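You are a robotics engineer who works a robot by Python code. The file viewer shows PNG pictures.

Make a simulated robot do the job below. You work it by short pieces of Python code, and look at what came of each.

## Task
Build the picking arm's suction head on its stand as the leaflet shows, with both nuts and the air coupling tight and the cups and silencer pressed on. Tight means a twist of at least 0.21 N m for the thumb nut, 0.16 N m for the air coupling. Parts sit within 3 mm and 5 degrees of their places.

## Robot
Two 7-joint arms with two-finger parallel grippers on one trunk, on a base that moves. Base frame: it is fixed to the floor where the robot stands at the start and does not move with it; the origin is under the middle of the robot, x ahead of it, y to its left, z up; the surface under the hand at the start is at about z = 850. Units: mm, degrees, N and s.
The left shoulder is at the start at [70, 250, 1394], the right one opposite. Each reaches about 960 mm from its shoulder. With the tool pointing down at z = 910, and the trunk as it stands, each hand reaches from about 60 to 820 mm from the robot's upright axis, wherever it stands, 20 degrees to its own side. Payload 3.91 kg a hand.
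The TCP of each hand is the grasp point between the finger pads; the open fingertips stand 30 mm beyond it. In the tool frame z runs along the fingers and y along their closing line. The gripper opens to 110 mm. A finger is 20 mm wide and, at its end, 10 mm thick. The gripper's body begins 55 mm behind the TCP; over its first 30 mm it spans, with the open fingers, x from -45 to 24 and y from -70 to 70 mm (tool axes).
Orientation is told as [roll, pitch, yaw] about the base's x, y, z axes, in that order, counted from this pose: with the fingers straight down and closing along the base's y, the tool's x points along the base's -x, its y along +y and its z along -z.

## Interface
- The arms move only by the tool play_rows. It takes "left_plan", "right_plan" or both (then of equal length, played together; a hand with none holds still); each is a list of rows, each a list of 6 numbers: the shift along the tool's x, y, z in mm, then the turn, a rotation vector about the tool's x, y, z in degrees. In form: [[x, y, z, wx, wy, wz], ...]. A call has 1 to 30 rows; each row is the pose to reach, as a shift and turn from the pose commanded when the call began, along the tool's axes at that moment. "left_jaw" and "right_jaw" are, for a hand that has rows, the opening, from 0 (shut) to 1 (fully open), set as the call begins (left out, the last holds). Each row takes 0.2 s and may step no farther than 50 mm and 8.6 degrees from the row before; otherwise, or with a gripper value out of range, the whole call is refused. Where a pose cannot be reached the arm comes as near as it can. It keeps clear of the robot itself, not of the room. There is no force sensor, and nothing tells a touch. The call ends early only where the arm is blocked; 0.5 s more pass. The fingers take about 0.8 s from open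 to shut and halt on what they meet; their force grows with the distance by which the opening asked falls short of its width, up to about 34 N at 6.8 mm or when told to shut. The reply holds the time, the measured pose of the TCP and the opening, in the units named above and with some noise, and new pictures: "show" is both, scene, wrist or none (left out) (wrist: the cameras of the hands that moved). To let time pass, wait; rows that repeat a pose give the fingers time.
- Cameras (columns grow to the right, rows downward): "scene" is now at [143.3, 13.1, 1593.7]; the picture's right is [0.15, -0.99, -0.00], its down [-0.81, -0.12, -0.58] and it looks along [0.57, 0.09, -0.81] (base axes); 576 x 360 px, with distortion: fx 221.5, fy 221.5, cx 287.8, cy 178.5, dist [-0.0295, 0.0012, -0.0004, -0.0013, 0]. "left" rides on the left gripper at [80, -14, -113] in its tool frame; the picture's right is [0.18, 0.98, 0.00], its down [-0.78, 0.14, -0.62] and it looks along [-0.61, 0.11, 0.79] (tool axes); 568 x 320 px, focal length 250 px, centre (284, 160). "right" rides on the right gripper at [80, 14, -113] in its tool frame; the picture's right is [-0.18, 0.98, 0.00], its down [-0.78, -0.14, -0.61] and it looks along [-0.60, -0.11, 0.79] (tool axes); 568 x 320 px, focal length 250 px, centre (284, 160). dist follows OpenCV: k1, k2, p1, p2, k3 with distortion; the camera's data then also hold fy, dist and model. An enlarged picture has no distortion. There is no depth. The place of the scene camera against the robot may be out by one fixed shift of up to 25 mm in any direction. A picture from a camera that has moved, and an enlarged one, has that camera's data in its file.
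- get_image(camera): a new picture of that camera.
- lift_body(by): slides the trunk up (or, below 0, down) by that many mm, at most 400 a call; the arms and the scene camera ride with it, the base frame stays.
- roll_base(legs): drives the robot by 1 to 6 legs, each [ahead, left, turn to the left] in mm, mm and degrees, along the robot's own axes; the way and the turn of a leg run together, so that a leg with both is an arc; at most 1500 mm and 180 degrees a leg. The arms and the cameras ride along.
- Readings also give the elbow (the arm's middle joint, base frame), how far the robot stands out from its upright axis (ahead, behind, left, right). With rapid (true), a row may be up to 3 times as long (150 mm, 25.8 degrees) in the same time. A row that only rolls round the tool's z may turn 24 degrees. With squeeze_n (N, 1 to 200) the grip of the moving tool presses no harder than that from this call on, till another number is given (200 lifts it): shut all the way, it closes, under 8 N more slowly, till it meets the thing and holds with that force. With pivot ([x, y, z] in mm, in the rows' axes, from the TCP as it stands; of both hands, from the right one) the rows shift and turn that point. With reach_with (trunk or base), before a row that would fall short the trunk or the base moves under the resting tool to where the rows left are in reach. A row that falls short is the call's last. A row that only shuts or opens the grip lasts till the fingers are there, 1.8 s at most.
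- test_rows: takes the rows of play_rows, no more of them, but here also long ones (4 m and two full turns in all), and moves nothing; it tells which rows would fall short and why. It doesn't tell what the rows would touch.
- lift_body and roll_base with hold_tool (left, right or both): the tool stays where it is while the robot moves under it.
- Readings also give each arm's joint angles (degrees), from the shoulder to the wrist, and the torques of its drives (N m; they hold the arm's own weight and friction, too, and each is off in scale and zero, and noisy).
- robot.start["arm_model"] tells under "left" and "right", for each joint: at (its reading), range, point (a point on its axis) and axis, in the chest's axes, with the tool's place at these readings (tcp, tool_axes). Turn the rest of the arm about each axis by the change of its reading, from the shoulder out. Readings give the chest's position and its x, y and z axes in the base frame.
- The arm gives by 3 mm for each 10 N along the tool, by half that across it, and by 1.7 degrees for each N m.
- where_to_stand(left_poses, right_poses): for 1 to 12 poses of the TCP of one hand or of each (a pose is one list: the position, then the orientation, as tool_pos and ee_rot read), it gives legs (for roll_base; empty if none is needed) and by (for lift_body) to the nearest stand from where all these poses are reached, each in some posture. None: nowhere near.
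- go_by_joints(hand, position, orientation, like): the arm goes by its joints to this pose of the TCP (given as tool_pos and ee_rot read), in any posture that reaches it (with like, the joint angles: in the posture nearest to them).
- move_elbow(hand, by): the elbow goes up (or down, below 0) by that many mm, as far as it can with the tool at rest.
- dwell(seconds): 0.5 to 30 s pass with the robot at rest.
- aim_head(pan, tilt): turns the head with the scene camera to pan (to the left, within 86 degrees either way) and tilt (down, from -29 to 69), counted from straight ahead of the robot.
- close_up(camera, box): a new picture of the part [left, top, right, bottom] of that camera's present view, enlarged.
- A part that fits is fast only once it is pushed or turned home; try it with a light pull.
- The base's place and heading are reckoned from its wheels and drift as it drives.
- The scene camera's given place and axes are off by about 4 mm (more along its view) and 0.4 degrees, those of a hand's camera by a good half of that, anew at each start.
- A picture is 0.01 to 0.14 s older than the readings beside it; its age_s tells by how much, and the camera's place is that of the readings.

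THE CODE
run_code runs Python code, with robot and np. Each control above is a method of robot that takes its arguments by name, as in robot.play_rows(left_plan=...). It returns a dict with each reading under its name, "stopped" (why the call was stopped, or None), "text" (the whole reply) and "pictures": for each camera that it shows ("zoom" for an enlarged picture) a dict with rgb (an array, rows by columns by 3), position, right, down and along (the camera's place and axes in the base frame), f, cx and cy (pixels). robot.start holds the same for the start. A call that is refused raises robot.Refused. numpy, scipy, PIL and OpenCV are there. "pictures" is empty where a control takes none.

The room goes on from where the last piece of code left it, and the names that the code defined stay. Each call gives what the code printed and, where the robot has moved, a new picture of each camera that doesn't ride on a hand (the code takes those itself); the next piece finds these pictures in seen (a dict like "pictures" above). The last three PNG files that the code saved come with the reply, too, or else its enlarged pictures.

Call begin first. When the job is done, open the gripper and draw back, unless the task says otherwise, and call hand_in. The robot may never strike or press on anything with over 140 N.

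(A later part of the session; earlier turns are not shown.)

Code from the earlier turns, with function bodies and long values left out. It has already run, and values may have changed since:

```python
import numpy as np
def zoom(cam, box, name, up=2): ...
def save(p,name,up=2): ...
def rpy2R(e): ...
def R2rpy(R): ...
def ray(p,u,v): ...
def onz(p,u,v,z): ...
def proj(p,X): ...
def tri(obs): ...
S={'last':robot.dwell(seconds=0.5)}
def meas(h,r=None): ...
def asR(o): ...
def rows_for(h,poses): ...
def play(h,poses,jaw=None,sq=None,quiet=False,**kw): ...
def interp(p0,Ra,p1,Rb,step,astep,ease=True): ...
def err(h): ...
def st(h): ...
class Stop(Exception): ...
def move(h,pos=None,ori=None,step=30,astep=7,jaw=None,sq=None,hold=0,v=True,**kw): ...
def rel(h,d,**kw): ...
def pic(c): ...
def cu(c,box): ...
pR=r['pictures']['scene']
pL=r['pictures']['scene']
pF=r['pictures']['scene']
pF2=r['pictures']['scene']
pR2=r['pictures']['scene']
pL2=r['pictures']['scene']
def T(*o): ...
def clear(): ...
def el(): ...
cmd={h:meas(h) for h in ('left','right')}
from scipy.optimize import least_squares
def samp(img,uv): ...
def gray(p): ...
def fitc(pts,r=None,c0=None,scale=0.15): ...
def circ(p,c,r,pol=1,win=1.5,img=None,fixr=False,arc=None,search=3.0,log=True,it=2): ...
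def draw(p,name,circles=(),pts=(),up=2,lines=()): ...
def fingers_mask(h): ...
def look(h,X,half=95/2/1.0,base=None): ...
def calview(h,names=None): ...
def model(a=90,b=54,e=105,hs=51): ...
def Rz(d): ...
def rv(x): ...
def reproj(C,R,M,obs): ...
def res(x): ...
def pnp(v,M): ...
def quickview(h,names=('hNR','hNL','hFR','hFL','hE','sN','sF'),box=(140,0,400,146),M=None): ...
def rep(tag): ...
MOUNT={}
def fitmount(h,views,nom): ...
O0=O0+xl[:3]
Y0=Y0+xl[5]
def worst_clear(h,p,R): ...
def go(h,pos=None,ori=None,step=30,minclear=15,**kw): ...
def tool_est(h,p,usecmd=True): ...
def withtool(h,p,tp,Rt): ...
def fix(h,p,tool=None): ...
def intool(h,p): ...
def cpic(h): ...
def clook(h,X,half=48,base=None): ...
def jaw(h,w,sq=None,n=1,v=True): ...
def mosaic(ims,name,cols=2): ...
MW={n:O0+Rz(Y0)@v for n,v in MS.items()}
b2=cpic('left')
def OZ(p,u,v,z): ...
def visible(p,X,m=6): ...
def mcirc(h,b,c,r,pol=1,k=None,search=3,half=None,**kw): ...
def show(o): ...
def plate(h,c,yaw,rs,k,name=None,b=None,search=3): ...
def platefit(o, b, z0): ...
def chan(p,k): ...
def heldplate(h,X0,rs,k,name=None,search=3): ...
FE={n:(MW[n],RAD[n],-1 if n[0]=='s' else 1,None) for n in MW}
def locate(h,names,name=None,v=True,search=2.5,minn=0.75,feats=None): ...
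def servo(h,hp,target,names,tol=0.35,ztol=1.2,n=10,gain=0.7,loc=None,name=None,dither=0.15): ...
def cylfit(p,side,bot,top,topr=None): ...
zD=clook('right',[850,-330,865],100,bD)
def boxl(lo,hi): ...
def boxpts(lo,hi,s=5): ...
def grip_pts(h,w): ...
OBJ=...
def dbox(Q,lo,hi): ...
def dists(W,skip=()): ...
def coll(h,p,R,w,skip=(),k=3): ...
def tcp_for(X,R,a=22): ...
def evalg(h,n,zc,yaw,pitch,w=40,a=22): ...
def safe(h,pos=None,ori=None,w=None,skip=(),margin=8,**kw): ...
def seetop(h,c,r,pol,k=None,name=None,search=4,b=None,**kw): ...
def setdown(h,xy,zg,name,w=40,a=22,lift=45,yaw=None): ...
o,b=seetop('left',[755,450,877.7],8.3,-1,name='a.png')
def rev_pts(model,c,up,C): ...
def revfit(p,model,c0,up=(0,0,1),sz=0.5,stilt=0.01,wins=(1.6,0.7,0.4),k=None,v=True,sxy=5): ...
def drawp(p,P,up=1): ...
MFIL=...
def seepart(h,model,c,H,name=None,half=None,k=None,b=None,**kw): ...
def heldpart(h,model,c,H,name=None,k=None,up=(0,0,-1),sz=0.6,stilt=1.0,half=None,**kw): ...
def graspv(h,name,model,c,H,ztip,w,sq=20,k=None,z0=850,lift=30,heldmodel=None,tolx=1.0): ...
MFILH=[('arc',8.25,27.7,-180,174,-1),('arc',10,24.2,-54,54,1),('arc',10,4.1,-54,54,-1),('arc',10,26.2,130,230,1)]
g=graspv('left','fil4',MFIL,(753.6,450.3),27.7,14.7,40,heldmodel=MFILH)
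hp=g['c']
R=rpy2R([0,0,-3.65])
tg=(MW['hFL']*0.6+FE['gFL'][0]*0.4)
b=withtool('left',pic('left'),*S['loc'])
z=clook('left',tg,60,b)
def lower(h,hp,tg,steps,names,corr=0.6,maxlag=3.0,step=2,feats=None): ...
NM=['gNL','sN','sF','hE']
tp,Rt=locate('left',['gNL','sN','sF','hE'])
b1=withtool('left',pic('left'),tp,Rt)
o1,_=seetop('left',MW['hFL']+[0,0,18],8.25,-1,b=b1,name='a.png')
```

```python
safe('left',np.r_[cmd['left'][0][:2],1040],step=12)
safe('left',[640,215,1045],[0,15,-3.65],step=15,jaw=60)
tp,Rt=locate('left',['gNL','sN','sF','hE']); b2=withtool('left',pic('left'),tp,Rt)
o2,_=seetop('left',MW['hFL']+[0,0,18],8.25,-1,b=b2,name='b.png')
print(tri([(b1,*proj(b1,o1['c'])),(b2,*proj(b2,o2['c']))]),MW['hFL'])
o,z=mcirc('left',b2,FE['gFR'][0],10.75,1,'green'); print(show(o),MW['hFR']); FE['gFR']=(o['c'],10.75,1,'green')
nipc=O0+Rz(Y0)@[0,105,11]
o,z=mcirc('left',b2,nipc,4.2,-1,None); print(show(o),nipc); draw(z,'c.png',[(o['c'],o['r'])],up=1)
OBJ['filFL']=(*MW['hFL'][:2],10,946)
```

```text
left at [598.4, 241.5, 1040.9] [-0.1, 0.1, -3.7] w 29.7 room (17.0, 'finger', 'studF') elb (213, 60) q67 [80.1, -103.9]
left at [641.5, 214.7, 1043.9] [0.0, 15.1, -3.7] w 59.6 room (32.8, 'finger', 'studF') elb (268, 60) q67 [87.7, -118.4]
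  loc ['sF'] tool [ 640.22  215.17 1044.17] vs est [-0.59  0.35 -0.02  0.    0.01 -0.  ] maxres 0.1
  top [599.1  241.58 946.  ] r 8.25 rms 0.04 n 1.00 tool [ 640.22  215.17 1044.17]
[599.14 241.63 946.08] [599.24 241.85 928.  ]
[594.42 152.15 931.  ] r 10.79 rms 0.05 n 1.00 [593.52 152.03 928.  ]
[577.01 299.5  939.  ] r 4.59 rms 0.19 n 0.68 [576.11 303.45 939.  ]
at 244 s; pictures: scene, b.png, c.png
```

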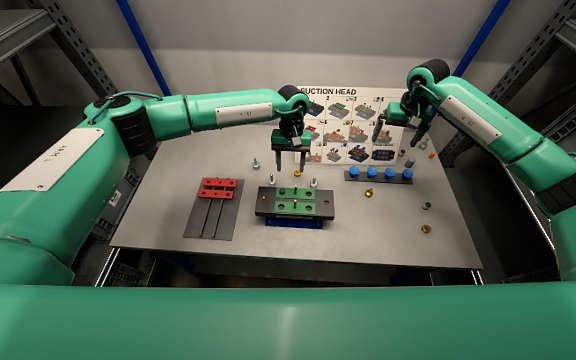

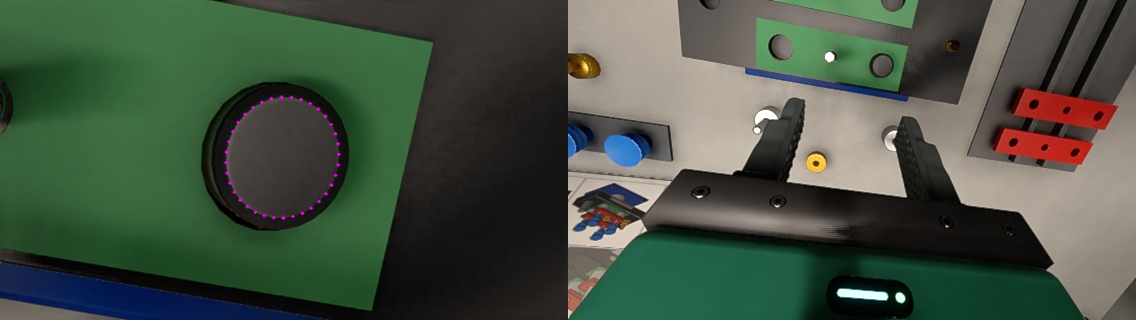

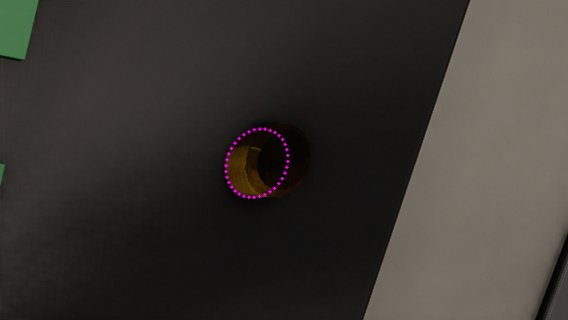

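```python
safe('left',[700,400,1030],[0,0,-3.65],step=25,jaw=34)
safe('right',[720,-90,1010],[0,0,0],step=20)
r=robot.lift_body(by=-160,hold_tool='both'); S['last']=r; print(r['stopped']); st('left'); st('right'); el()
for yw,pt in ((-35,-25),(-40,-20),(-40,-25),(-45,-25),(-30,-30),(-50,-25)): evalg('left','fil1',868,yw,pt,w=34)
for yw,pt in ((20,-30),(25,-30),(20,-35),(30,-28),(40,-25)): evalg('right','fil3',868,yw,pt,w=32)
for yw,pt in ((-25,-35),(-25,-30)): evalg('right','stem4',893,yw,pt,w=30)
for yw,pt in ((-25,-20),(-25,-25)): evalg('right','orange',875,yw,pt,w=34)
```

```text
left at [701.2, 400.6, 1029.4] [0.3, 0.1, -3.7] w 34.3 room (46.0, 'finger', 'studF') elb (132, 60) q67 [76.9, -129.0]
right at [720.7, -89.4, 1010.4] [0.2, 0.1, -0.2] w 109.6 room (93.0, 'finger', 'cup1') elb (132, 93) q67 [88.8, -146.0]
None
left t 250.5 pos [700.8, 400.0, 1030.9] rot [0.2, 0.0, -3.7] w 34.3 err [0.8 0.  0.9] [ 0.2  -0.01 -0.05] q [88.7, 36.3, -89.8, 92.8, -91.2, 89.5, -127.4]
right t 250.5 pos [720.0, -89.3, 1011.6] rot [0.2, 0.0, 0.2] w 109.6 err [0.  0.7 1.6] [0.2 0.  0.2] q [64.9, 44.3, -56.3, 89.0, -108.5, 104.3, -142.9]
elbows [472.5, 695.0, 1228.3] [416.5, -290.1, 1117.8] clear (119, 83) chest [76.4, 223.4, 1233.6]
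fil1 -35 -25 [(11.2, 'body', 'leaflet'), (19.4, 'cam', 'stem1'), (28.8, 'finger', 'leaflet')] elbow,reach [319. 735.]
fil1 -40 -20 [(10.7, 'body', 'leaflet'), (29.5, 'finger', 'leaflet'), (33.4, 'cam', 'stem1')] elbow,reach [351. 752.]
fil1 -40 -25 [(15.0, 'body', 'leaflet'), (19.3, 'cam', 'stem1'), (29.3, 'finger', 'leaflet')] elbow,reach [321. 738.]
fil1 -45 -25 [(18.9, 'cam', 'stem1'), (19.2, 'body', 'leaflet'), (30.0, 'finger', 'leaflet')] elbow,reach [324. 742.]
fil1 -30 -30 [(6.1, 'cam', 'stem1'), (11.1, 'body', 'leaflet'), (28.4, 'finger', 'leaflet')] elbow,reach [297. 720.]
fil1 -50 -25 [(18.4, 'cam', 'stem1'), (23.6, 'body', 'leaflet'), (30.9, 'finger', 'leaflet')] elbow,reach [328. 747.]
fil3 20 -30 [(11.6, 'body', 'leaflet'), (12.6, 'finger', 'leaflet'), (16.3, 'finger', 'sil')] elbow,reach [ 43. 685.]
fil3 25 -30 [(13.7, 'finger', 'leaflet'), (14.0, 'body', 'leaflet'), (14.8, 'finger', 'sil')] elbow,reach [ 45. 691.]
fil3 20 -35 [(12.2, 'finger', 'sil'), (13.2, 'finger', 'leaflet'), (17.7, 'body', 'leaflet')] elbow,reach [ 33. 677.]
fil3 30 -28 [(13.9, 'body', 'leaflet'), (13.9, 'finger', 'leaflet'), (15.1, 'finger', 'sil')] elbow,reach [ 53. 701.]
fil3 40 -25 [(13.3, 'finger', 'sil'), (14.8, 'body', 'leaflet'), (15.0, 'finger', 'leaflet')] elbow,reach [ 69. 719.]
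stem4 -25 -35 [(23.3, 'finger', 'orange'), (32.8, 'cam', 'sil'), (53.7, 'cam', 'cup4')] elbow,reach [ 69. 719.]
stem4 -25 -30 [(24.8, 'finger', 'orange'), (45.5, 'cam', 'sil'), (58.1, 'finger', 'post')] elbow,reach [ 84. 732.]
orange -25 -20 [(18.7, 'finger', 'stem4'), (53.0, 'body', 'stem4'), (54.1, 'body', 'sil')] elbow,reach [ 58. 724.]
orange -25 -25 [(18.4, 'finger', 'stem4'), (47.6, 'body', 'sil'), (56.5, 'body', 'stem4')] elbow,reach [ 43. 709.]
at 251 s; pictures: scene
```

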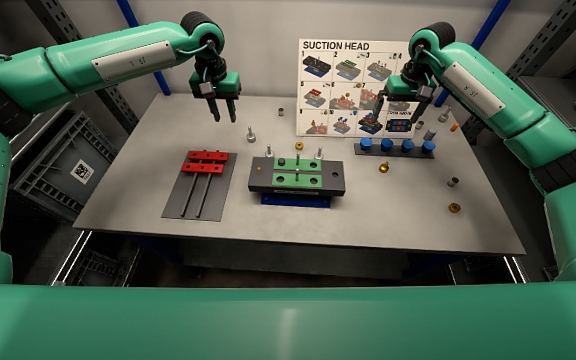

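```python
R=rpy2R([0,-26,-39]); P=tcp_for([907.1,250,868],R)
W1=P+[-60,70,100]
print(robot.test_rows(left_plan=rows_for('left',[(W1,R),(P+[0,0,40],R),(P,R)]))['text'])
safe('left',W1,R,step=25); st('left')
safe('left',P+[-15,18,45],step=12); st('left')
o,b=seetop('left',[907.1,250,877.7],8.25,-1,name='a.png')
zoom('scene',[220,50,340,130],'b.png')
```

```text
left hand would fall short: row 2, 3 (row 2: joint 7 at its end (1 is at the shoulder); short by 79.0 mm and 0.0 degrees; another posture of the arm reaches the last pose; with reach_with the robot looks for a place from which the rows are in reach)
left at [839.5, 325.1, 986.2] [-0.1, -25.9, -39.1] w 34.3 room (59.6, 'finger', 'stem1') elb (177, 83) q67 [61.5, -171.2]
left t 252.4 pos [839.5, 325.1, 986.2] rot [-0.1, -25.9, -39.1] w 34.3 err [-0.11 -0.97 -1.57] [-0.01  0.13 -0.14] q [81.4, 26.2, -86.7, 73.3, -101.2, 61.5, -171.2]
left at [856.1, 308.4, 966.5] [0.0, -25.9, -38.8] w 34.3 room (31.0, 'finger', 'fil1') elb (207, 80) q67 [49.6, -172.2]
left t 253.8 pos [856.1, 308.4, 966.5] rot [0.0, -25.9, -38.8] w 34.3 err [-28.51  34.33  33.73] [0.06 0.08 0.2 ] q [90.8, 21.0, -106.3, 67.3, -86.6, 49.6, -172.2]
  top [906.77 250.43 877.7 ] r 8.37 rms 0.11 n 0.81 tool [856.67 308.32 966.98]
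at 254 s; pictures: scene, a.png, b.png
```

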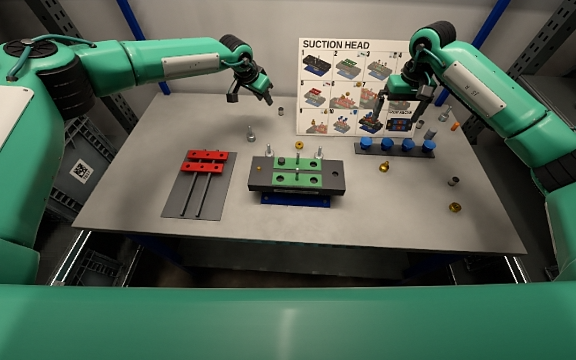

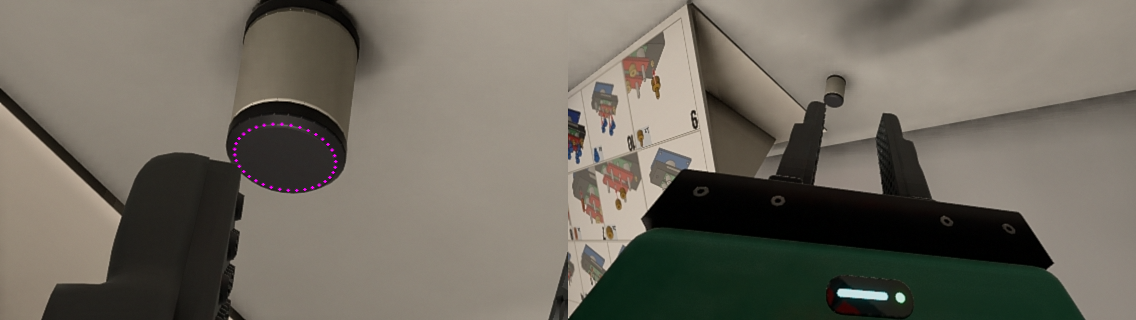

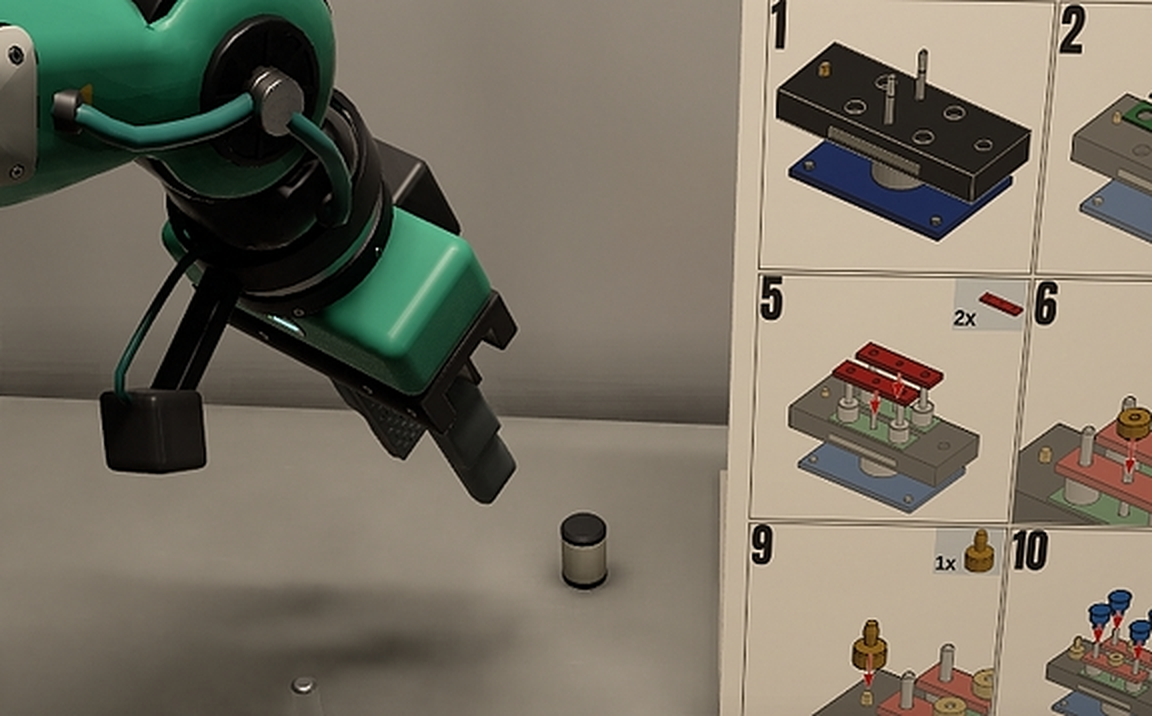

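```python
print(S['last']['text'])
```

```text
time: 253.8
left_tool_pos: [856.1, 308.4, 966.5]
left_ee_rot: [0.0, -25.9, -38.8]
left_width: 34.3
left_joint angles: [90.8, 21.0, -106.3, 67.3, -86.6, 49.6, -172.2]
left_joint torques: [24.9, 2.82, 8.02, -3.8, -0.11, -0.32, 0.12]
left_elbow: [518.5, 601.8, 1230.4]
left hand out of reach, approached as far as the arm can: row 4 (row 4: joint 7 at its end (1 is at the shoulder); short by 13.0 mm and 0.0 degrees)
right_tool_pos: [719.3, -89.7, 1011.2]
right_ee_rot: [0.2, 0.0, 0.2]
right_width: 109.6
right_joint angles: [65.2, 44.4, -56.5, 89.1, -108.3, 104.4, -142.8]
right_joint torques: [14.86, 5.29, 7.1, 0.79, 0.29, 0.33, -0.21]
right_elbow: [417.0, -293.5, 1114.3]
left joints allow a turn about the tool's z of: [0.0, -360.0]
trunk travel left (down, up): [-668.0, 272.0]
robot x, y, heading: [73.5, 223.0, 0.2]
stands out: [820.0, 290.0, 458.0, 605.0]
chest position: [76.3, 223.4, 1230.9]
chest axes: [[1.0, 0.0037, -0.0043], [-0.0037, 1.0, 0.0007], [0.0043, -0.0007, 1.0]]
head pan, tilt: [0.1, 54.9]
at 254 s; pictures: none, as the robot has not moved
```

```python
_play=play
def play(h,poses,jaw=None,sq=None,**kw):
    r=_play(h,poses,jaw=jaw,sq=sq,**kw)
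    if 'out of reach' in r['text']:
        print([l for l in r['text'].split('\n') if 'out of reach' in l]); cmd[h]=meas(h); raise Stop('short row')
    return r
cmd['left']=meas('left')
move('left',[800,400,1020],step=20); print(err('left'))
```

```text
left t 256.3 pos [801.4, 400.4, 1021.0] rot [0.1, -25.9, -38.6] w 34.3 err [1.4 0.4 1. ] [ 0.07 -0.06  0.24] q [96.9, 37.3, -106.1, 85.7, -88.3, 52.8, -169.9]
(array([1.4, 0.4, 1. ]), array([ 0.07, -0.06,  0.24]))
at 256 s; pictures: scene
```

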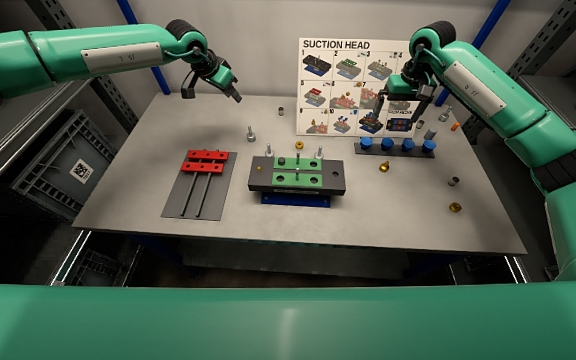

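```python
def spin(h,deg,astep=20):
    """turn about the tool's own z; +deg = counter-clockwise seen from above when the tool points down"""
    p,R=cmd[h]; left=deg
    while abs(left)>1e-6:
        d=np.clip(left,-160,160); left-=d; n=int(np.ceil(abs(d)/astep)); p,R=cmd[h]
        r=play(h,[(p,R@Rz(-d*(i+1)/n)) for i in range(n)])
        if r['stopped']: raise Stop(r['stopped'])
    return r
safe('left',[750,400,1010],[0,0,-30],step=20)
spin('left',315); st('left')
r=robot.lift_body(by=-50,hold_tool='both'); S['last']=r; print(r['stopped']); el(); st('right')
for yw,pt in ((-60,-30),(-60,-25),(-65,-30),(-58,-30)): evalg('left','fil1',868,yw,pt,w=34)
R=rpy2R([0,-30,-62]); P=tcp_for([906.8,250.4,868],R); W1=P+[-40,70,100]
print(robot.test_rows(left_plan=rows_for('left',[(W1,R),(P+[0,0,40],R),(P,R)]))['text'])
```

```text
left at [749.7, 397.5, 1010.2] [0.1, -0.3, -30.1] w 34.3 room (70.9, 'finger', 'stem1') elb (153, 83) q67 [76.0, -160.8]
left t 261.6 pos [749.9, 398.5, 1010.7] rot [0.1, 0.2, -74.9] w 34.3 err [-0.1 -1.5  0.7] [ 0.22 -0.04  0.1 ] q [109.5, 25.0, -127.0, 81.6, -66.8, 65.9, 150.8]
None
elbows [479.6, 636.2, 1318.7] [424.0, -293.1, 1088.1] clear (177, 81) chest [76.8, 224.0, 1185.7]
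right t 263.0 pos [720.4, -88.4, 1011.0] rot [0.2, 0.0, 0.2] w 109.6 err [0.4 1.6 1. ] [0.2 0.  0.2] q [68.8, 43.9, -54.7, 89.1, -106.3, 109.0, -142.2]
fil1 -60 -30 [(15.4, 'cam', 'stem1'), (33.2, 'finger', 'leaflet'), (39.1, 'body', 'leaflet')] elbow,reach [300. 738.]
fil1 -60 -25 [(23.9, 'cam', 'stem1'), (32.8, 'body', 'leaflet'), (33.4, 'finger', 'leaflet')] elbow,reach [324. 747.]
fil1 -65 -30 [(28.5, 'cam', 'stem1'), (34.7, 'finger', 'leaflet'), (42.0, 'body', 'leaflet')] elbow,reach [310. 745.]
fil1 -58 -30 [(10.7, 'cam', 'stem1'), (32.7, 'finger', 'leaflet'), (37.0, 'body', 'leaflet')] elbow,reach [297. 735.]
every row is in reach
at 263 s; pictures: scene
```

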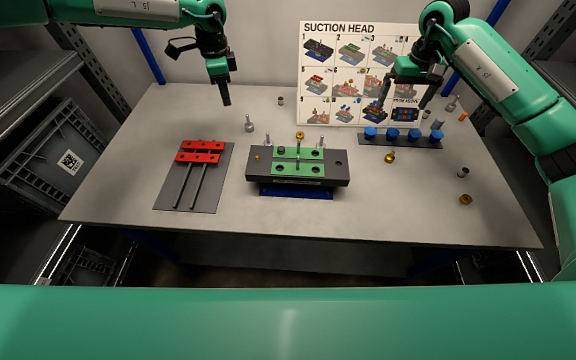

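```python
safe('left',W1,R,step=20)
safe('left',P+[0,0,40],step=12); st('left')
f=seepart('left',MFIL,[906.8,250.4,850],27.7,'a.png',wins=(3,1.2,0.6,0.4))
```

```text
left at [861.8, 329.3, 985.8] [-0.2, -29.9, -61.6] w 34.3 room (53.9, 'finger', 'stem1') elb (195, 81) q67 [49.9, 148.0]
left at [902.4, 259.9, 927.7] [-0.1, -29.9, -61.6] w 34.3 room (20.0, 'finger', 'fil1') elb (287, 85) q67 [50.6, 142.2]
left t 267.2 pos [902.4, 259.9, 927.7] rot [-0.1, -29.9, -61.6] w 34.3 err [ 0.76 -0.21  0.65] [0.05 0.12 0.35] q [90.1, 9.0, -110.4, 43.5, -56.5, 50.6, 142.2]
  fit [907.4  251.07 849.75] tilt [ 0. -0.] inl 0.74 [(0.06, 0.8), (-0.03, 1.0), (0.01, 1.0), (-0.21, 0.5), (0.22, 0.3), (0.15, 0.9)]
at 267 s; pictures: scene, a.png
```

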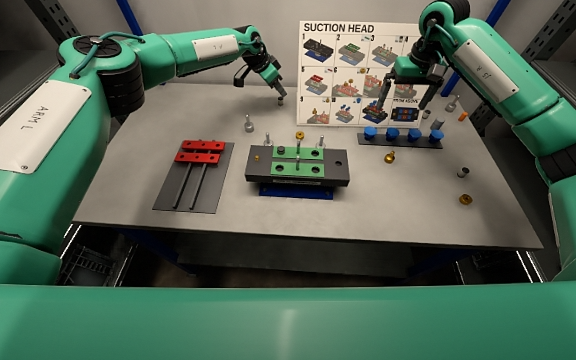

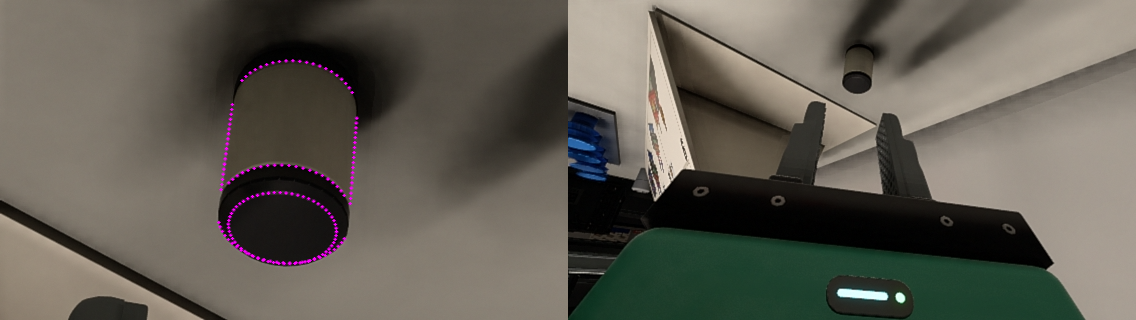

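```python
def graspt(h,name,model,c,H,zc,sq=15,k=None,a=22,lift=30,z0=850):
    """leaning grasp from the hover pose"""
    R=cmd[h][1]; f=seepart(h,model,[c[0],c[1],z0],H,k=k,wins=(3,1.2,0.6,0.4)); assert f['inl']>0.4; c=f['c']; OBJ[name]=(c[0],c[1],*OBJ[name][2:])
    tp,Rt=f['b']['tool']; safe(h,cmd[h][0]+tcp_for([c[0],c[1],zc],Rt,a)-tp,step=8,skip=(name,'table'),margin=5)
    for i in range(3):
        f=seepart(h,model,[c[0],c[1],z0],H,k=k,wins=(2.5,1.0,0.4)); tp,Rt=f['b']['tool']; d=tcp_for([*f['c'][:2],zc],Rt,a)-tp; dt=Rt.T@d; print('  offset in tool',dt)
        if abs(dt[1])<0.8 and np.linalg.norm(d)<2.2 or i==2: break
        rel(h,d*0.8,step=4,v=False)
    ww=jaw(h,0,sq=sq,v=False); zg=cpic(h)['tool'][0][2]; print('  width',ww,'zg',zg)
    rel(h,[0,0,lift],step=8,v=False); b=cpic(h)
    mosaic([f['im'],clook(h,f['c']+[0,0,lift+H/2],75,b)['rgb']],'a.png'); return zg
zg=graspt('left','fil1',MFIL,(907.4,251),27.7,868)
safe('left',cmd['left'][0]+[-30,60,70],step=15,skip=('fil1',))
assert 17<S['last']['left_width']<21
setdown('left',(765,440),zg,'fil1',yaw=-68)
```

```text
fit [907.31 251.16 849.87] tilt [ 0. -0.] inl 0.7 [(0.05, 0.8), (-0.04, 1.0), (0.01, 1.0), (-0.17, 0.5), (0.23, 0.0), (0.14, 0.8)]
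left at [900.8, 259.4, 887.0] [-0.1, -30.0, -61.7] w 34.3 room (20.4, 'cam', 'stem1') elb (294, 85) q67 [48.8, 139.9]
  fit [906.92 249.33 849.62] tilt [-0.  0.] inl 0.66 [(0.03, 0.6), (0.04, 1.0), (-0.03, 1.0), (-0.22, 0.3), (0.09, 1.0), (0.21, 0.3)]
  offset in tool [-0.63  0.15  0.31]
  width 19.0 zg 887.0253081352637
left at [871.4, 321.5, 988.4] [0.2, -29.9, -61.8] w 19.0 room (43.5, 'finger', 'table') elb (205, 87) q67 [50.9, 147.2]
left at [761.5, 449.8, 987.9] [0.2, -30.2, -67.7] w 19.0 room (49.4, 'finger', 'stem1') elb (69, 87) q67 [49.3, 142.1]
left at [759.9, 448.0, 893.8] [0.2, -30.2, -67.6] w 19.0 room (21.2, 'finger', 'tray') elb (77, 87) q67 [41.8, 139.0]
  down 0.03406848372856075
left at [760.9, 449.6, 932.9] [0.2, -30.2, -67.6] w 39.9 room (15.7, 'finger', 'tray') elb (74, 87) q67 [45.0, 140.7]
at 281 s; pictures: scene, a.png
```

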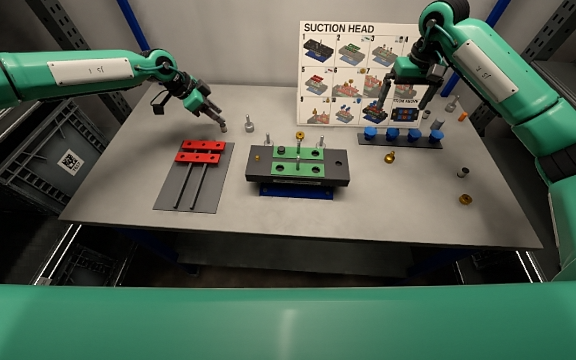

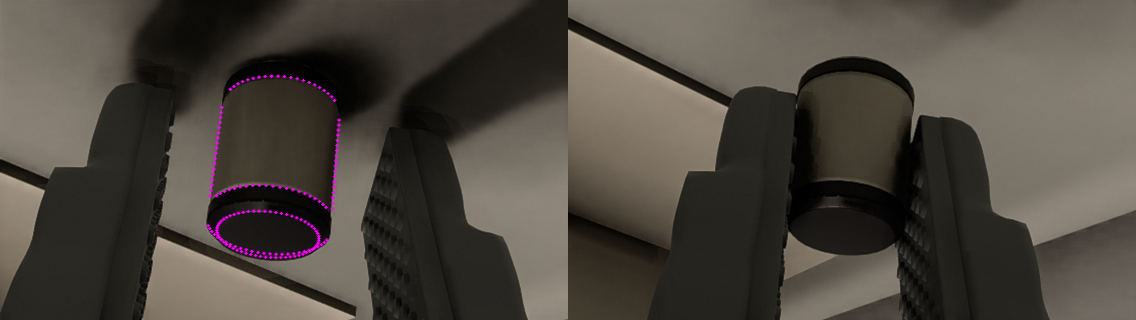

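```python
safe('left',[765,440,970],[0,0,-70],step=15)
spin('left',-293.65); R=rpy2R([0,0,-3.65]); safe('left',[765,440,935],R,step=15); st('left')
g=graspv('left','fil1',MFIL,(765,440),27.7,14.7,40,heldmodel=MFILH)
```

```text
left at [765.8, 439.5, 970.5] [0.1, -0.3, -69.7] w 39.9 room (28.7, 'finger', 'fil1') elb (159, 83) q67 [68.4, 150.7]
left at [764.2, 438.2, 936.1] [0.0, 0.0, -3.5] w 39.9 room (29.1, 'finger', 'fil1') elb (138, 84) q67 [77.4, -139.4]
left t 287.8 pos [764.2, 438.2, 936.1] rot [0.0, 0.0, -3.5] w 39.9 err [-0.8 -1.8  1.1] [0.   0.   0.15] q [94.4, 32.8, -105.8, 78.2, -83.7, 77.4, -139.4]
  fit [765.68 438.7  849.13] tilt [ 0. -0.] inl 0.9 [(0.05, 0.8), (-0.01, 1.0), (0.08, 1.0), (0.05, 1.0), (0.17, 0.7), (0.18, 0.8)]
left at [765.3, 439.2, 893.3] [0.1, 0.0, -3.5] w 39.9 room (35.9, 'finger', 'stem1') elb (142, 84) q67 [74.3, -139.8]
  fit [765.24 438.82 849.03] tilt [ 0. -0.] inl 0.83 [(0.04, 0.8), (-0.01, 1.0), (0.03, 1.0), (0.18, 0.6), (0.12, 0.8), (0.15, 0.8)]
  offset in tool [ 0.22 -0.18  0.1 ]
  width 18.9
  fit [ 0.42  0.3  45.27] tilt [0.22 0.76] inl 0.76 [(0.05, 0.7), (-0.01, 1.0), (0.04, 1.0), (0.23, 0.5)]
  before [ 0.18  0.   44.8 ] held [ 0.42  0.3  45.27] [ 0.   -0.01 -1.  ]
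at 292 s; pictures: scene, a.png
```

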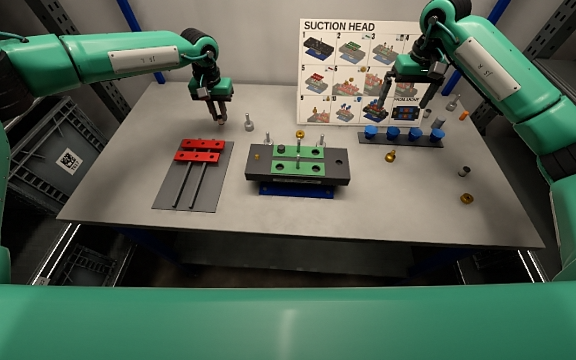

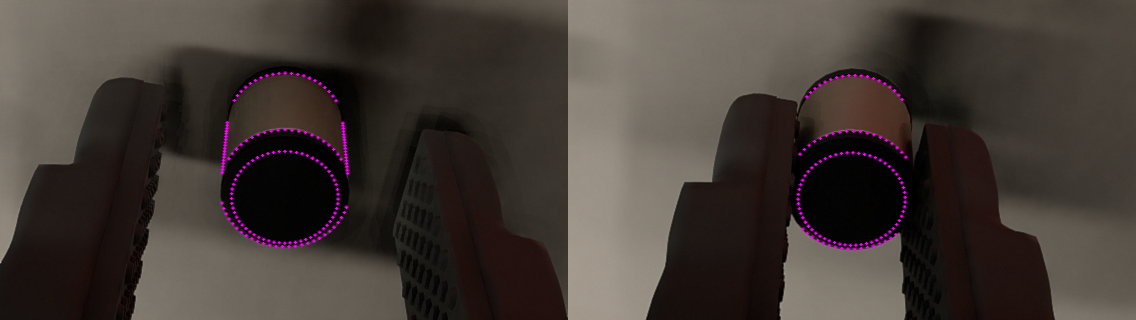

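```python
def put_filter(h,name,port,g,NM,NM2):
    del OBJ[name]; hp=g['c'].copy(); hp[1]*=0.3; R=rpy2R([0,0,-3.65])
    tg=(MW['h'+port]*0.6+FE['g'+port][0]*0.4); tg[2]=934
    safe(h,np.r_[cmd[h][0][:2],1035],R,step=20)
    safe(h,np.r_[tg[:2],1035],step=30)
    safe(h,tg+[0,0,5]-R@hp,step=15)
    locate(h,NM)
    e=servo(h,hp,tg,NM,tol=0.4); assert np.linalg.norm(e[:2])<0.9
    P,lag=lower(h,hp,MW['h'+port],[4,4,3.5,2.5],NM2,maxlag=1.8)
    assert P[2]<921.5
    g2=heldpart(h,MFILH[:2],hp,27.7); assert abs(g2['c'][2]-hp[2])<1.5
    jaw(h,30,v=False)
    safe(h,cmd[h][0]+[0,0,30],step=8,skip=('stand',))
    tp,Rt=locate(h,NM2); b1=withtool(h,pic(h),tp,Rt)
    o1,_=seetop(h,MW['h'+port]+[0,0,18],8.25,-1,b=b1,name='a.png'); print('  off port',o1['c']-MW['h'+port])
    OBJ['fil'+port]=(*MW['h'+port][:2],10,946); FE['f'+port]=(o1['c'],8.25,-1,None)
    safe(h,np.r_[cmd[h][0][:2],1035],step=15)
FE['fFL']=(np.array([599.14,241.63,946]),8.25,-1,None)
put_filter('left','fil1','NL',g,['gNR','gFR','sN','sF','hE','fFL'],['sN','sF','hE','gFR','fFL'])
```

```text
left at [764.1, 439.5, 1035.7] [0.1, -0.1, -3.5] w 18.9 room (49.1, 'finger', 'tray') elb (137, 84) q67 [85.6, -140.2]
left at [546.0, 242.1, 1035.6] [0.1, 0.0, -3.4] w 18.9 room (34.1, 'finger', 'studN') elb (205, 85) q67 [80.1, -96.2]
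left at [546.5, 243.7, 984.1] [0.1, 0.0, -3.4] w 18.9 room (15.3, 'finger', 'studN') elb (206, 85) q67 [76.3, -95.0]
  loc ['gNR', 'gFR', 'sN', 'hE', 'fFL'] tool [546.28 243.49 984.55] vs est [ 0.35 -0.46  0.23  0.08  0.02  0.  ] maxres 1.6
  servo 6 first [-0.51  1.29 -5.27] last [ 0.43 -0.16 -0.15] n 5
  base z 930.22 xy err [ 0.01 -0.32] lag 0.33 n 4 w 18.9 tq [19.51, 2.46, 7.8, -3.05, -0.11, 0.06, 0.17]
  base z 925.50 xy err [0.08 0.41] lag -0.40 n 4 w 18.9 tq [19.41, 3.26, 7.63, -2.51, -0.06, 0.01, 0.19]
  base z 922.43 xy err [ 0.33 -0.13] lag 0.04 n 5 w 18.9 tq [19.7, 2.32, 7.79, -2.97, -0.08, 0.02, 0.17]
  base z 919.20 xy err [-0.61 -0.31] lag -0.69 n 5 w 18.9 tq [19.85, 2.4, 7.76, -2.6, -0.13, -0.01, 0.18]
  fit [ 0.66  0.06 45.08] tilt [-0.1   0.33] inl 0.91 [(-0.01, 0.9), (-0.04, 1.0)]
left at [545.9, 245.1, 994.3] [0.1, 0.1, -3.4] w 30.1 room (11.1, 'finger', 'studN') elb (200, 85) q67 [77.4, -95.2]
  loc ['sN', 'sF', 'hE', 'gFR', 'fFL'] tool [545.44 244.74 994.85] vs est [-0.14 -0.38  0.1   0.14  0.03 -0.01] maxres 43.9
  top [545.7  245.41 946.  ] r 8.27 rms 0.05 n 0.88 tool [545.44 244.74 994.85]
  off port [ 0.35  0.13 18.  ]
left at [546.6, 243.8, 1036.5] [0.1, 0.0, -3.4] w 30.1 room (17.0, 'finger', 'studN') elb (204, 83) q67 [80.0, -96.2]
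at 306 s; pictures: scene, a.png
```

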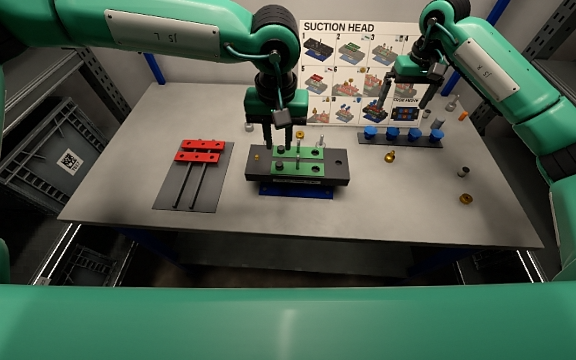

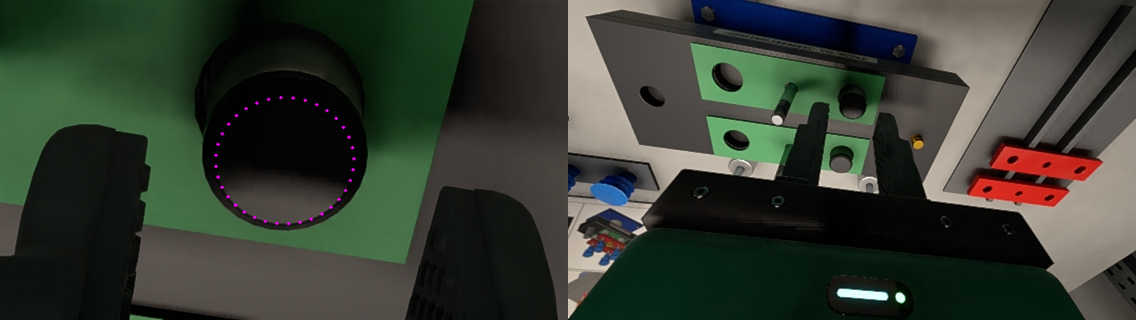

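```python
def locate(h,names,name=None,v=True,search=2.5,minn=0.55,feats=None):
    feats=feats or FE
    b=cpic(h); tp,Rt=b['tool']; obs=[]; ims=[]
    for n in names:
        c,r,pol,k=feats[n][:4]; kw=feats[n][4] if len(feats[n])>4 else {}
        o,z=mcirc(h,b,c,r,pol,k,search=search,**kw)
        good=o is not None and o['n']>(minn if r>5 else 0.8) and abs(o['r']-r)<(0.3 if r>5 else 0.2) and o['rms']<0.15
        if z is not None and name: ims.append(draw(z,None,[(o['c'],o['r'])] if good else [],up=1))
        if good: obs.append((n,Rt.T@(o['c']-b['position']),c))
    m=MOUNT[h][0]
    def res(x):
        R=rv(x[3:])@Rt; C=tp+x[:3]+R@m; e=[]
        for n,d,c in obs:
            d=R@d; e+=list((C+d*(c[2]-C[2])/d[2]-c)[:2]/0.08)
        return np.r_[e,x[:3]/0.6,x[3:]/0.07]
    while True:
        s=least_squares(res,np.zeros(6),loss='soft_l1',f_scale=2)
        e=np.linalg.norm(s.fun[:-6].reshape(-1,2),axis=1)
        if len(obs)>2 and e.max()>6: obs.pop(int(e.argmax()))
        else: break
    T_=(tp+s.x[:3],rv(s.x[3:])@Rt)
    if name: mosaic(ims[:5]+[b['rgb']],name)
    if v: print('  loc',[o[0] for o in obs],'tool',T_[0],'vs est',s.x,'res',e.round(1))
    S['loc']=T_; S['nloc']=len(obs)
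    return T_
safe('left',[700,410,1035],step=30)
for yw,pt in ((35,-28),(40,-25),(45,-25),(50,-22)): evalg('right','fil3',868,yw,pt,w=32)
safe('right',[700,-90,1000],[0,0,0],jaw=32); st('right')
r=robot.lift_body(by=60,hold_tool='both'); S['last']=r; print(r['stopped']); el(); st('right')
for yw,pt in ((35,-28),(40,-25),(45,-25),(50,-22)): evalg('right','fil3',868,yw,pt,w=32)
spin('right',-310); st('right'); el()
R=rpy2R([0,-26,42]); P=tcp_for([839,-271,868],R); W1=P+[-50,-20,110]
print(robot.test_rows(right_plan=rows_for('right',[(W1,R),(P+[-15,-15,45],R),(P,R)]))['text'])
```

```text
left at [700.2, 411.6, 1035.5] [0.1, 0.1, -3.5] w 30.1 room (37.3, 'finger', 'studN') elb (118, 83) q67 [84.2, -129.3]
fil3 35 -28 [(13.5, 'finger', 'sil'), (14.3, 'finger', 'leaflet'), (16.5, 'body', 'leaflet')] elbow,reach [ 47. 698.]
fil3 40 -25 [(13.3, 'finger', 'sil'), (14.8, 'body', 'leaflet'), (15.0, 'finger', 'leaflet')] elbow,reach [ 58. 709.]
fil3 45 -25 [(10.9, 'finger', 'sil'), (15.8, 'finger', 'leaflet'), (17.6, 'body', 'leaflet')] elbow,reach [ 64. 716.]
fil3 50 -22 [(11.0, 'finger', 'sil'), (15.9, 'body', 'leaflet'), (17.0, 'finger', 'leaflet')] elbow,reach [ 77. 725.]
right at [700.2, -88.9, 1001.0] [-0.1, 0.1, 0.2] w 32.0 room (83.0, 'finger', 'cup1') elb (116, 68) q67 [106.7, -139.5]
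right t 309.4 pos [700.2, -88.9, 1001.0] rot [-0.1, 0.1, 0.2] w 32.0 err [0.2 1.1 1. ] [-0.1  0.1  0.2] q [69.3, 47.0, -58.2, 93.4, -103.7, 106.7, -139.5]
None
elbows [469.7, 697.1, 1294.5] [403.6, -308.1, 1127.9] clear (117, 64) chest [76.8, 224.4, 1240.1]
right t 310.9 pos [702.0, -89.4, 1000.8] rot [-0.1, 0.1, 0.2] w 32.0 err [2.  0.6 0.8] [-0.1  0.1  0.2] q [64.8, 47.3, -60.2, 92.9, -106.7, 101.0, -140.5]
fil3 35 -28 [(13.5, 'finger', 'sil'), (14.3, 'finger', 'leaflet'), (16.5, 'body', 'leaflet')] elbow,reach [ 60. 710.]
fil3 40 -25 [(13.3, 'finger', 'sil'), (14.8, 'body', 'leaflet'), (15.0, 'finger', 'leaflet')] elbow,reach [ 72. 720.]
fil3 45 -25 [(10.9, 'finger', 'sil'), (15.8, 'finger', 'leaflet'), (17.6, 'body', 'leaflet')] elbow,reach [ 79. 727.]
fil3 50 -22 [(11.0, 'finger', 'sil'), (15.9, 'body', 'leaflet'), (17.0, 'finger', 'leaflet')] elbow,reach [ 93. 736.]
right t 314.9 pos [701.6, -89.3, 1001.3] rot [0.0, 0.0, 49.9] w 32.0 err [1.6 0.7 1.3] [-0.   0.  -0.1] q [59.0, 44.7, -51.3, 93.0, -111.6, 105.6, 168.2]
elbows [469.4, 695.2, 1293.9] [401.4, -294.7, 1101.0] clear (119, 77) chest [76.0, 222.3, 1240.2]
every row is in reach
at 315 s; pictures: scene
```

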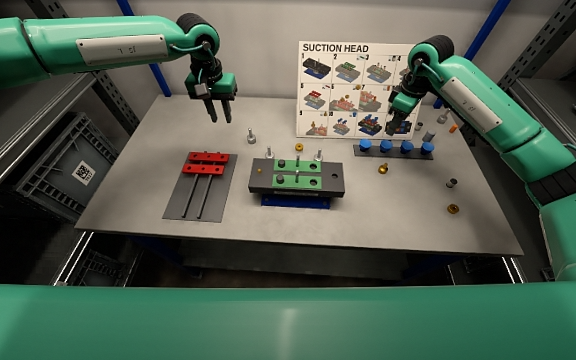

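```python
r=robot.aim_head(pan=-62,tilt=22); pR3=r['pictures']['scene']; save(pR3,'a.png')
r=robot.aim_head(pan=62,tilt=22); pL3=r['pictures']['scene']; save(pL3,'b.png')
r=robot.aim_head(pan=0,tilt=50); S['last']=r
```

```text
at 321 s; pictures: scene, a.png, b.png
```

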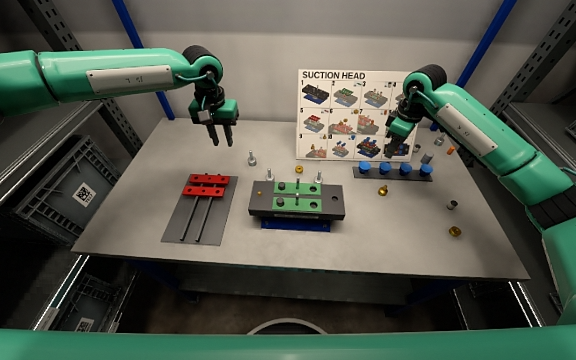

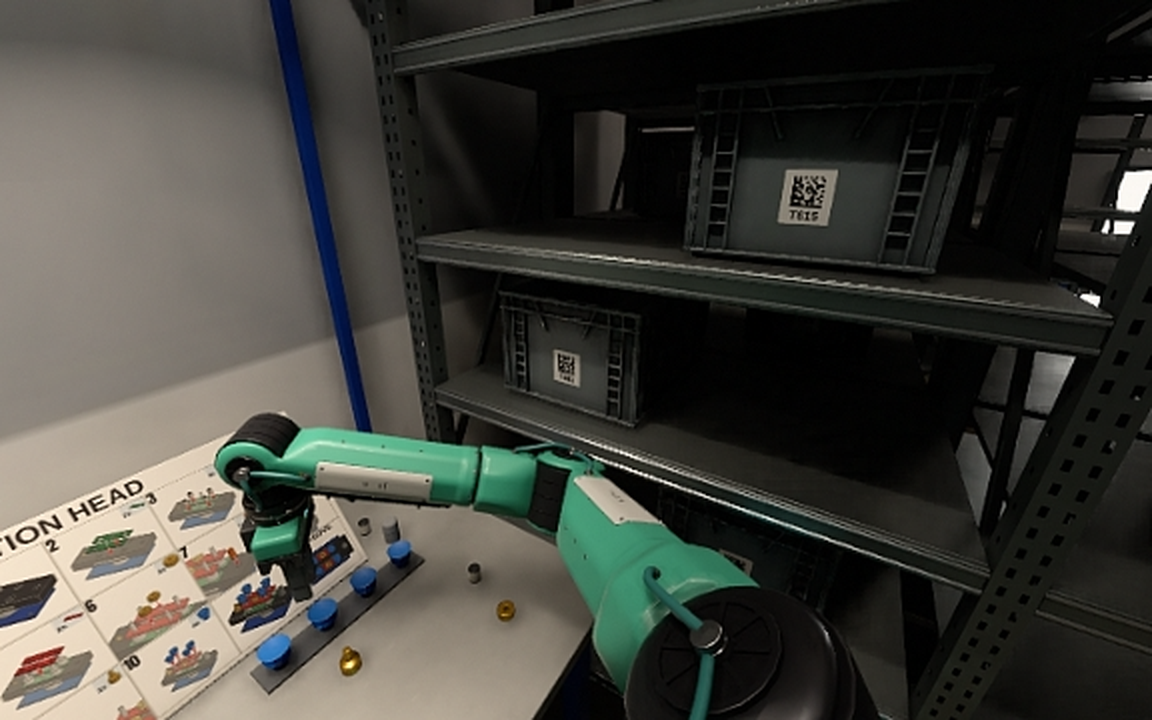

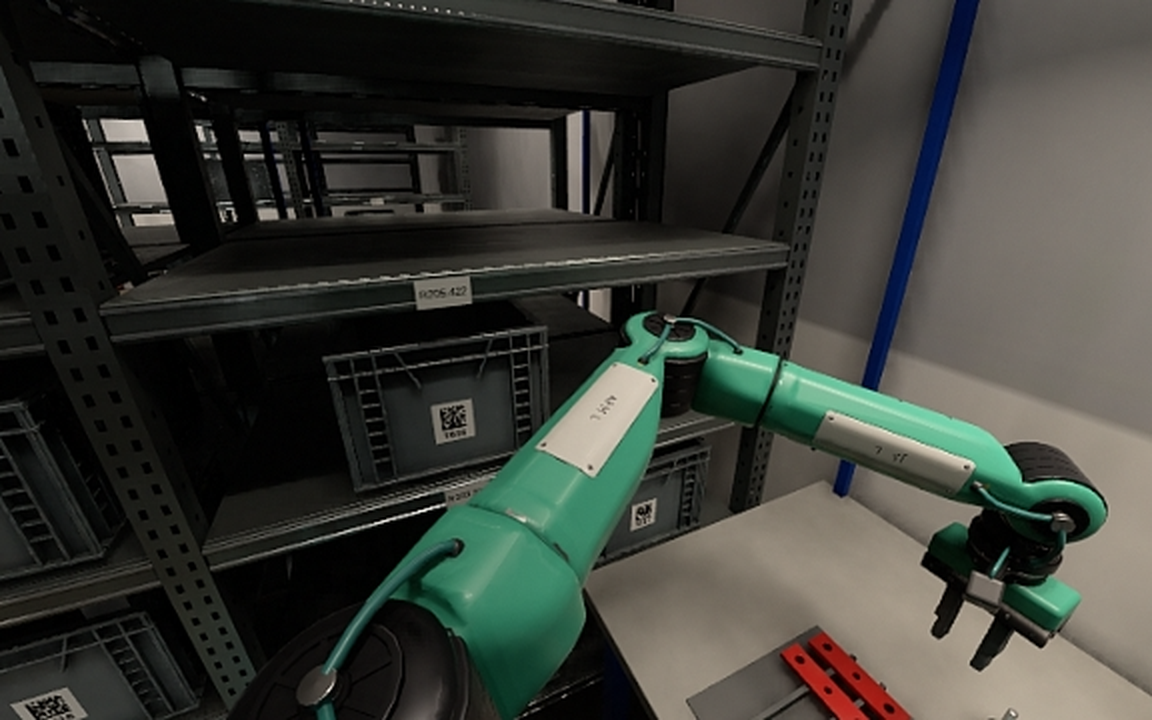

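```python
print('R far',T((pF,876,323),(pF2,951,323),(pR,309,222),(pR2,374,200),(pR3,416,238)))
print('R near',T((pR,1042,470),(pR2,1012,368),(pR3,1114,321)))
print('L far',T((pF,90,317),(pF2,162,316),(pL,706,176),(pL2,751,189),(pL3,789,246)))
print('L near',T((pL,216,246),(pL2,207,275),(pL3,101,311)))
for z in (1070,1080): print('R lower',OZ(pR3,436,388,z),OZ(pR3,988,573,z))
print('scene cam offset check: nut2',OZ(pR3,506,608,865),'coup',OZ(pR3,349,666,855))
```

```text
R far [ 864.4  -506.2  1387.91]
R near [ -78.95 -441.91 1387.15]
L far [ 890.63  858.98 1388.38]
L near [ -47.77  928.68 1384.22]
R lower [ 862.81 -501.14 1070.  ] [ -75.62 -443.47 1070.  ]
R lower [ 847.01 -486.69 1080.  ] [ -69.62 -430.36 1080.  ]
scene cam offset check: nut2 [ 512.94 -264.05  865.  ] coup [658.33 -85.   855.  ]
at 321 s; pictures: none, as the robot has not moved
```

```python
def clear():
    r=S['last']; el_=r['left_elbow']; er=r['right_elbow']
    return round(922-0.074*el_[0]-el_[1]-75), round(er[1]-(-445-0.068*er[0])-87)
def worst_clear(h,p,R):
    r=S['last']; A=np.array(r['chest axes']); sgn=1 if h=='left' else -1
    sh=np.array(r['chest position'])+A.T@np.array([64.7,250*sgn,0.6])
    w=np.array(p)-190*R[:,2]; d=np.linalg.norm(w-sh); u=(w-sh)/d
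    a=(400.4**2-370.5**2+d*d)/(2*d); rad=np.sqrt(max(400.4**2-a*a,0)); c=sh+a*u
    n=np.array([0.074,1,0]) if h=='left' else np.array([-0.068,-1,0]); lim=922 if h=='left' else 445
    return lim-(c@n+rad*np.linalg.norm(n-u*(n@u)))-80, d
R=rpy2R([0,-26,42]); P=tcp_for([839,-271,868],R); W1=P+[-50,-20,110]
safe('right',W1,R,step=15); st('right')
safe('right',P+[-12,-12,48],step=10); st('right')
f=seepart('right',MFIL,[839,-271,850],27.7,'a.png',wins=(3,1.2,0.6,0.4))
save(f['b'],'b.png')
```

```text
right at [782.2, -297.2, 999.2] [0.1, -25.8, 42.1] w 32.0 room (49.1, 'finger', 'leaflet') elb (117, 42) q67 [81.3, 139.5]
right t 324.2 pos [782.2, -297.2, 999.2] rot [0.1, -25.8, 42.1] w 32.0 err [0.37 0.25 1.43] [-0.07  0.21  0.14] q [54.2, 53.9, -37.4, 67.1, -101.0, 81.3, 139.5]
right at [821.6, -288.0, 935.7] [0.0, -25.8, 42.1] w 32.0 room (19.1, 'finger', 'sil') elb (117, 78) q67 [76.2, 133.2]
right t 326.1 pos [821.6, -288.0, 935.7] rot [0.0, -25.8, 42.1] w 32.0 err [ 1.77  1.45 -0.07] [-0.13  0.15  0.1 ] q [55.6, 46.5, -39.8, 54.7, -103.7, 76.2, 133.2]
  fit [ 837.53 -269.79  849.66] tilt [0. 0.] inl 0.73 [(0.01, 0.8), (-0.03, 1.0), (0.06, 1.0), (-0.12, 0.6), (0.23, 0.4), (0.18, 0.5)]
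at 326 s; pictures: scene, a.png, b.png
```

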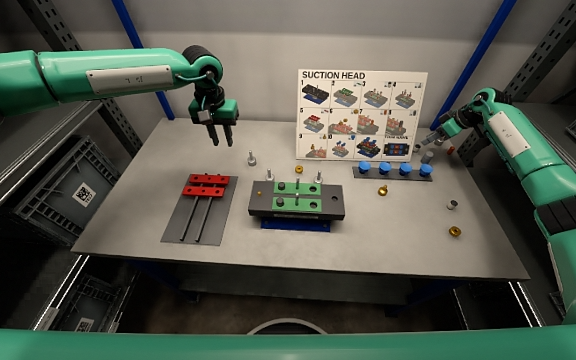

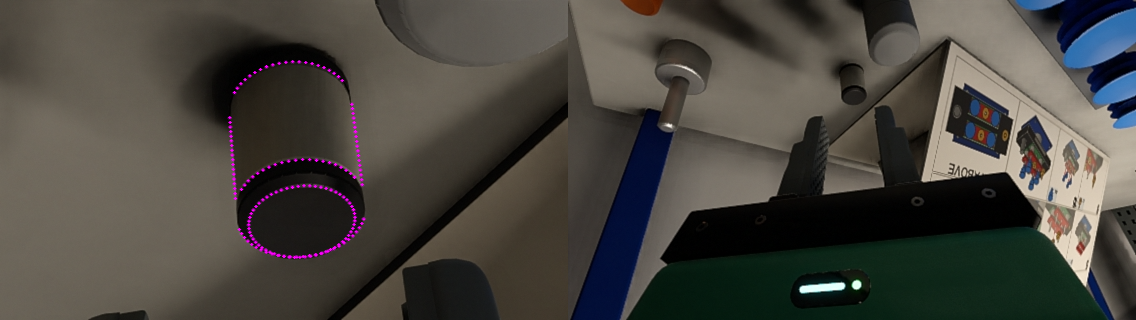

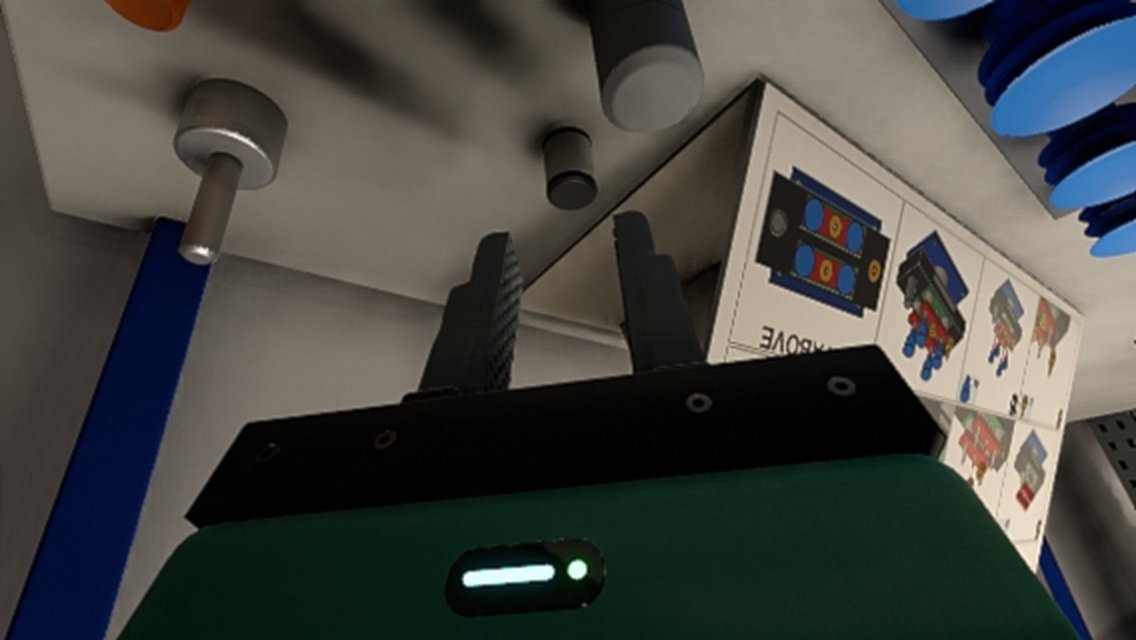

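```python
bE=f['b']
X=T((bE,653,92),(zD,488,118)); print('sil top',X,'leaf corner',OZ(bE,762,78,853),'stem4 tip',T((bE,198,256),(zD,498,591)))
OBJ['sil']=(X[0],X[1],14,X[2]+1)
safe('right',P+[-2,0,35],step=8,skip=('fil3',))
zg=graspt('right','fil3',MFIL,(837.6,-269.9),27.7,868)
```

```text
sil top [ 778.76 -284.33  892.85] leaf corner [ 775.23 -226.68  853.  ] stem4 tip [ 882.07 -380.84  911.42]
right at [831.2, -278.1, 922.9] [0.0, -25.6, 42.0] w 32.0 room (15.3, 'finger', 'leaflet') elb (117, 90) q67 [74.8, 132.8]
  fit [ 837.69 -270.88  849.86] tilt [0. 0.] inl 0.68 [(0.0, 0.8), (-0.05, 1.0), (0.04, 1.0), (-0.13, 0.6), (0.22, 0.3), (0.24, 0.2)]
right at [829.5, -276.4, 889.6] [-0.1, -25.8, 42.0] w 32.0 room (12.5, 'finger', 'sil') elb (117, 96) q67 [71.7, 130.6]
  fit [ 838.17 -269.75  849.9 ] tilt [-0. -0.] inl 0.76 [(-0.01, 0.7), (0.03, 1.0), (-0.04, 1.0), (-0.24, 0.3), (0.16, 1.0), (0.15, 0.8)]
  offset in tool [-1.02 -0.67  1.31]
  width 19.3 zg 889.3475258921184
at 331 s; pictures: scene, a.png
```

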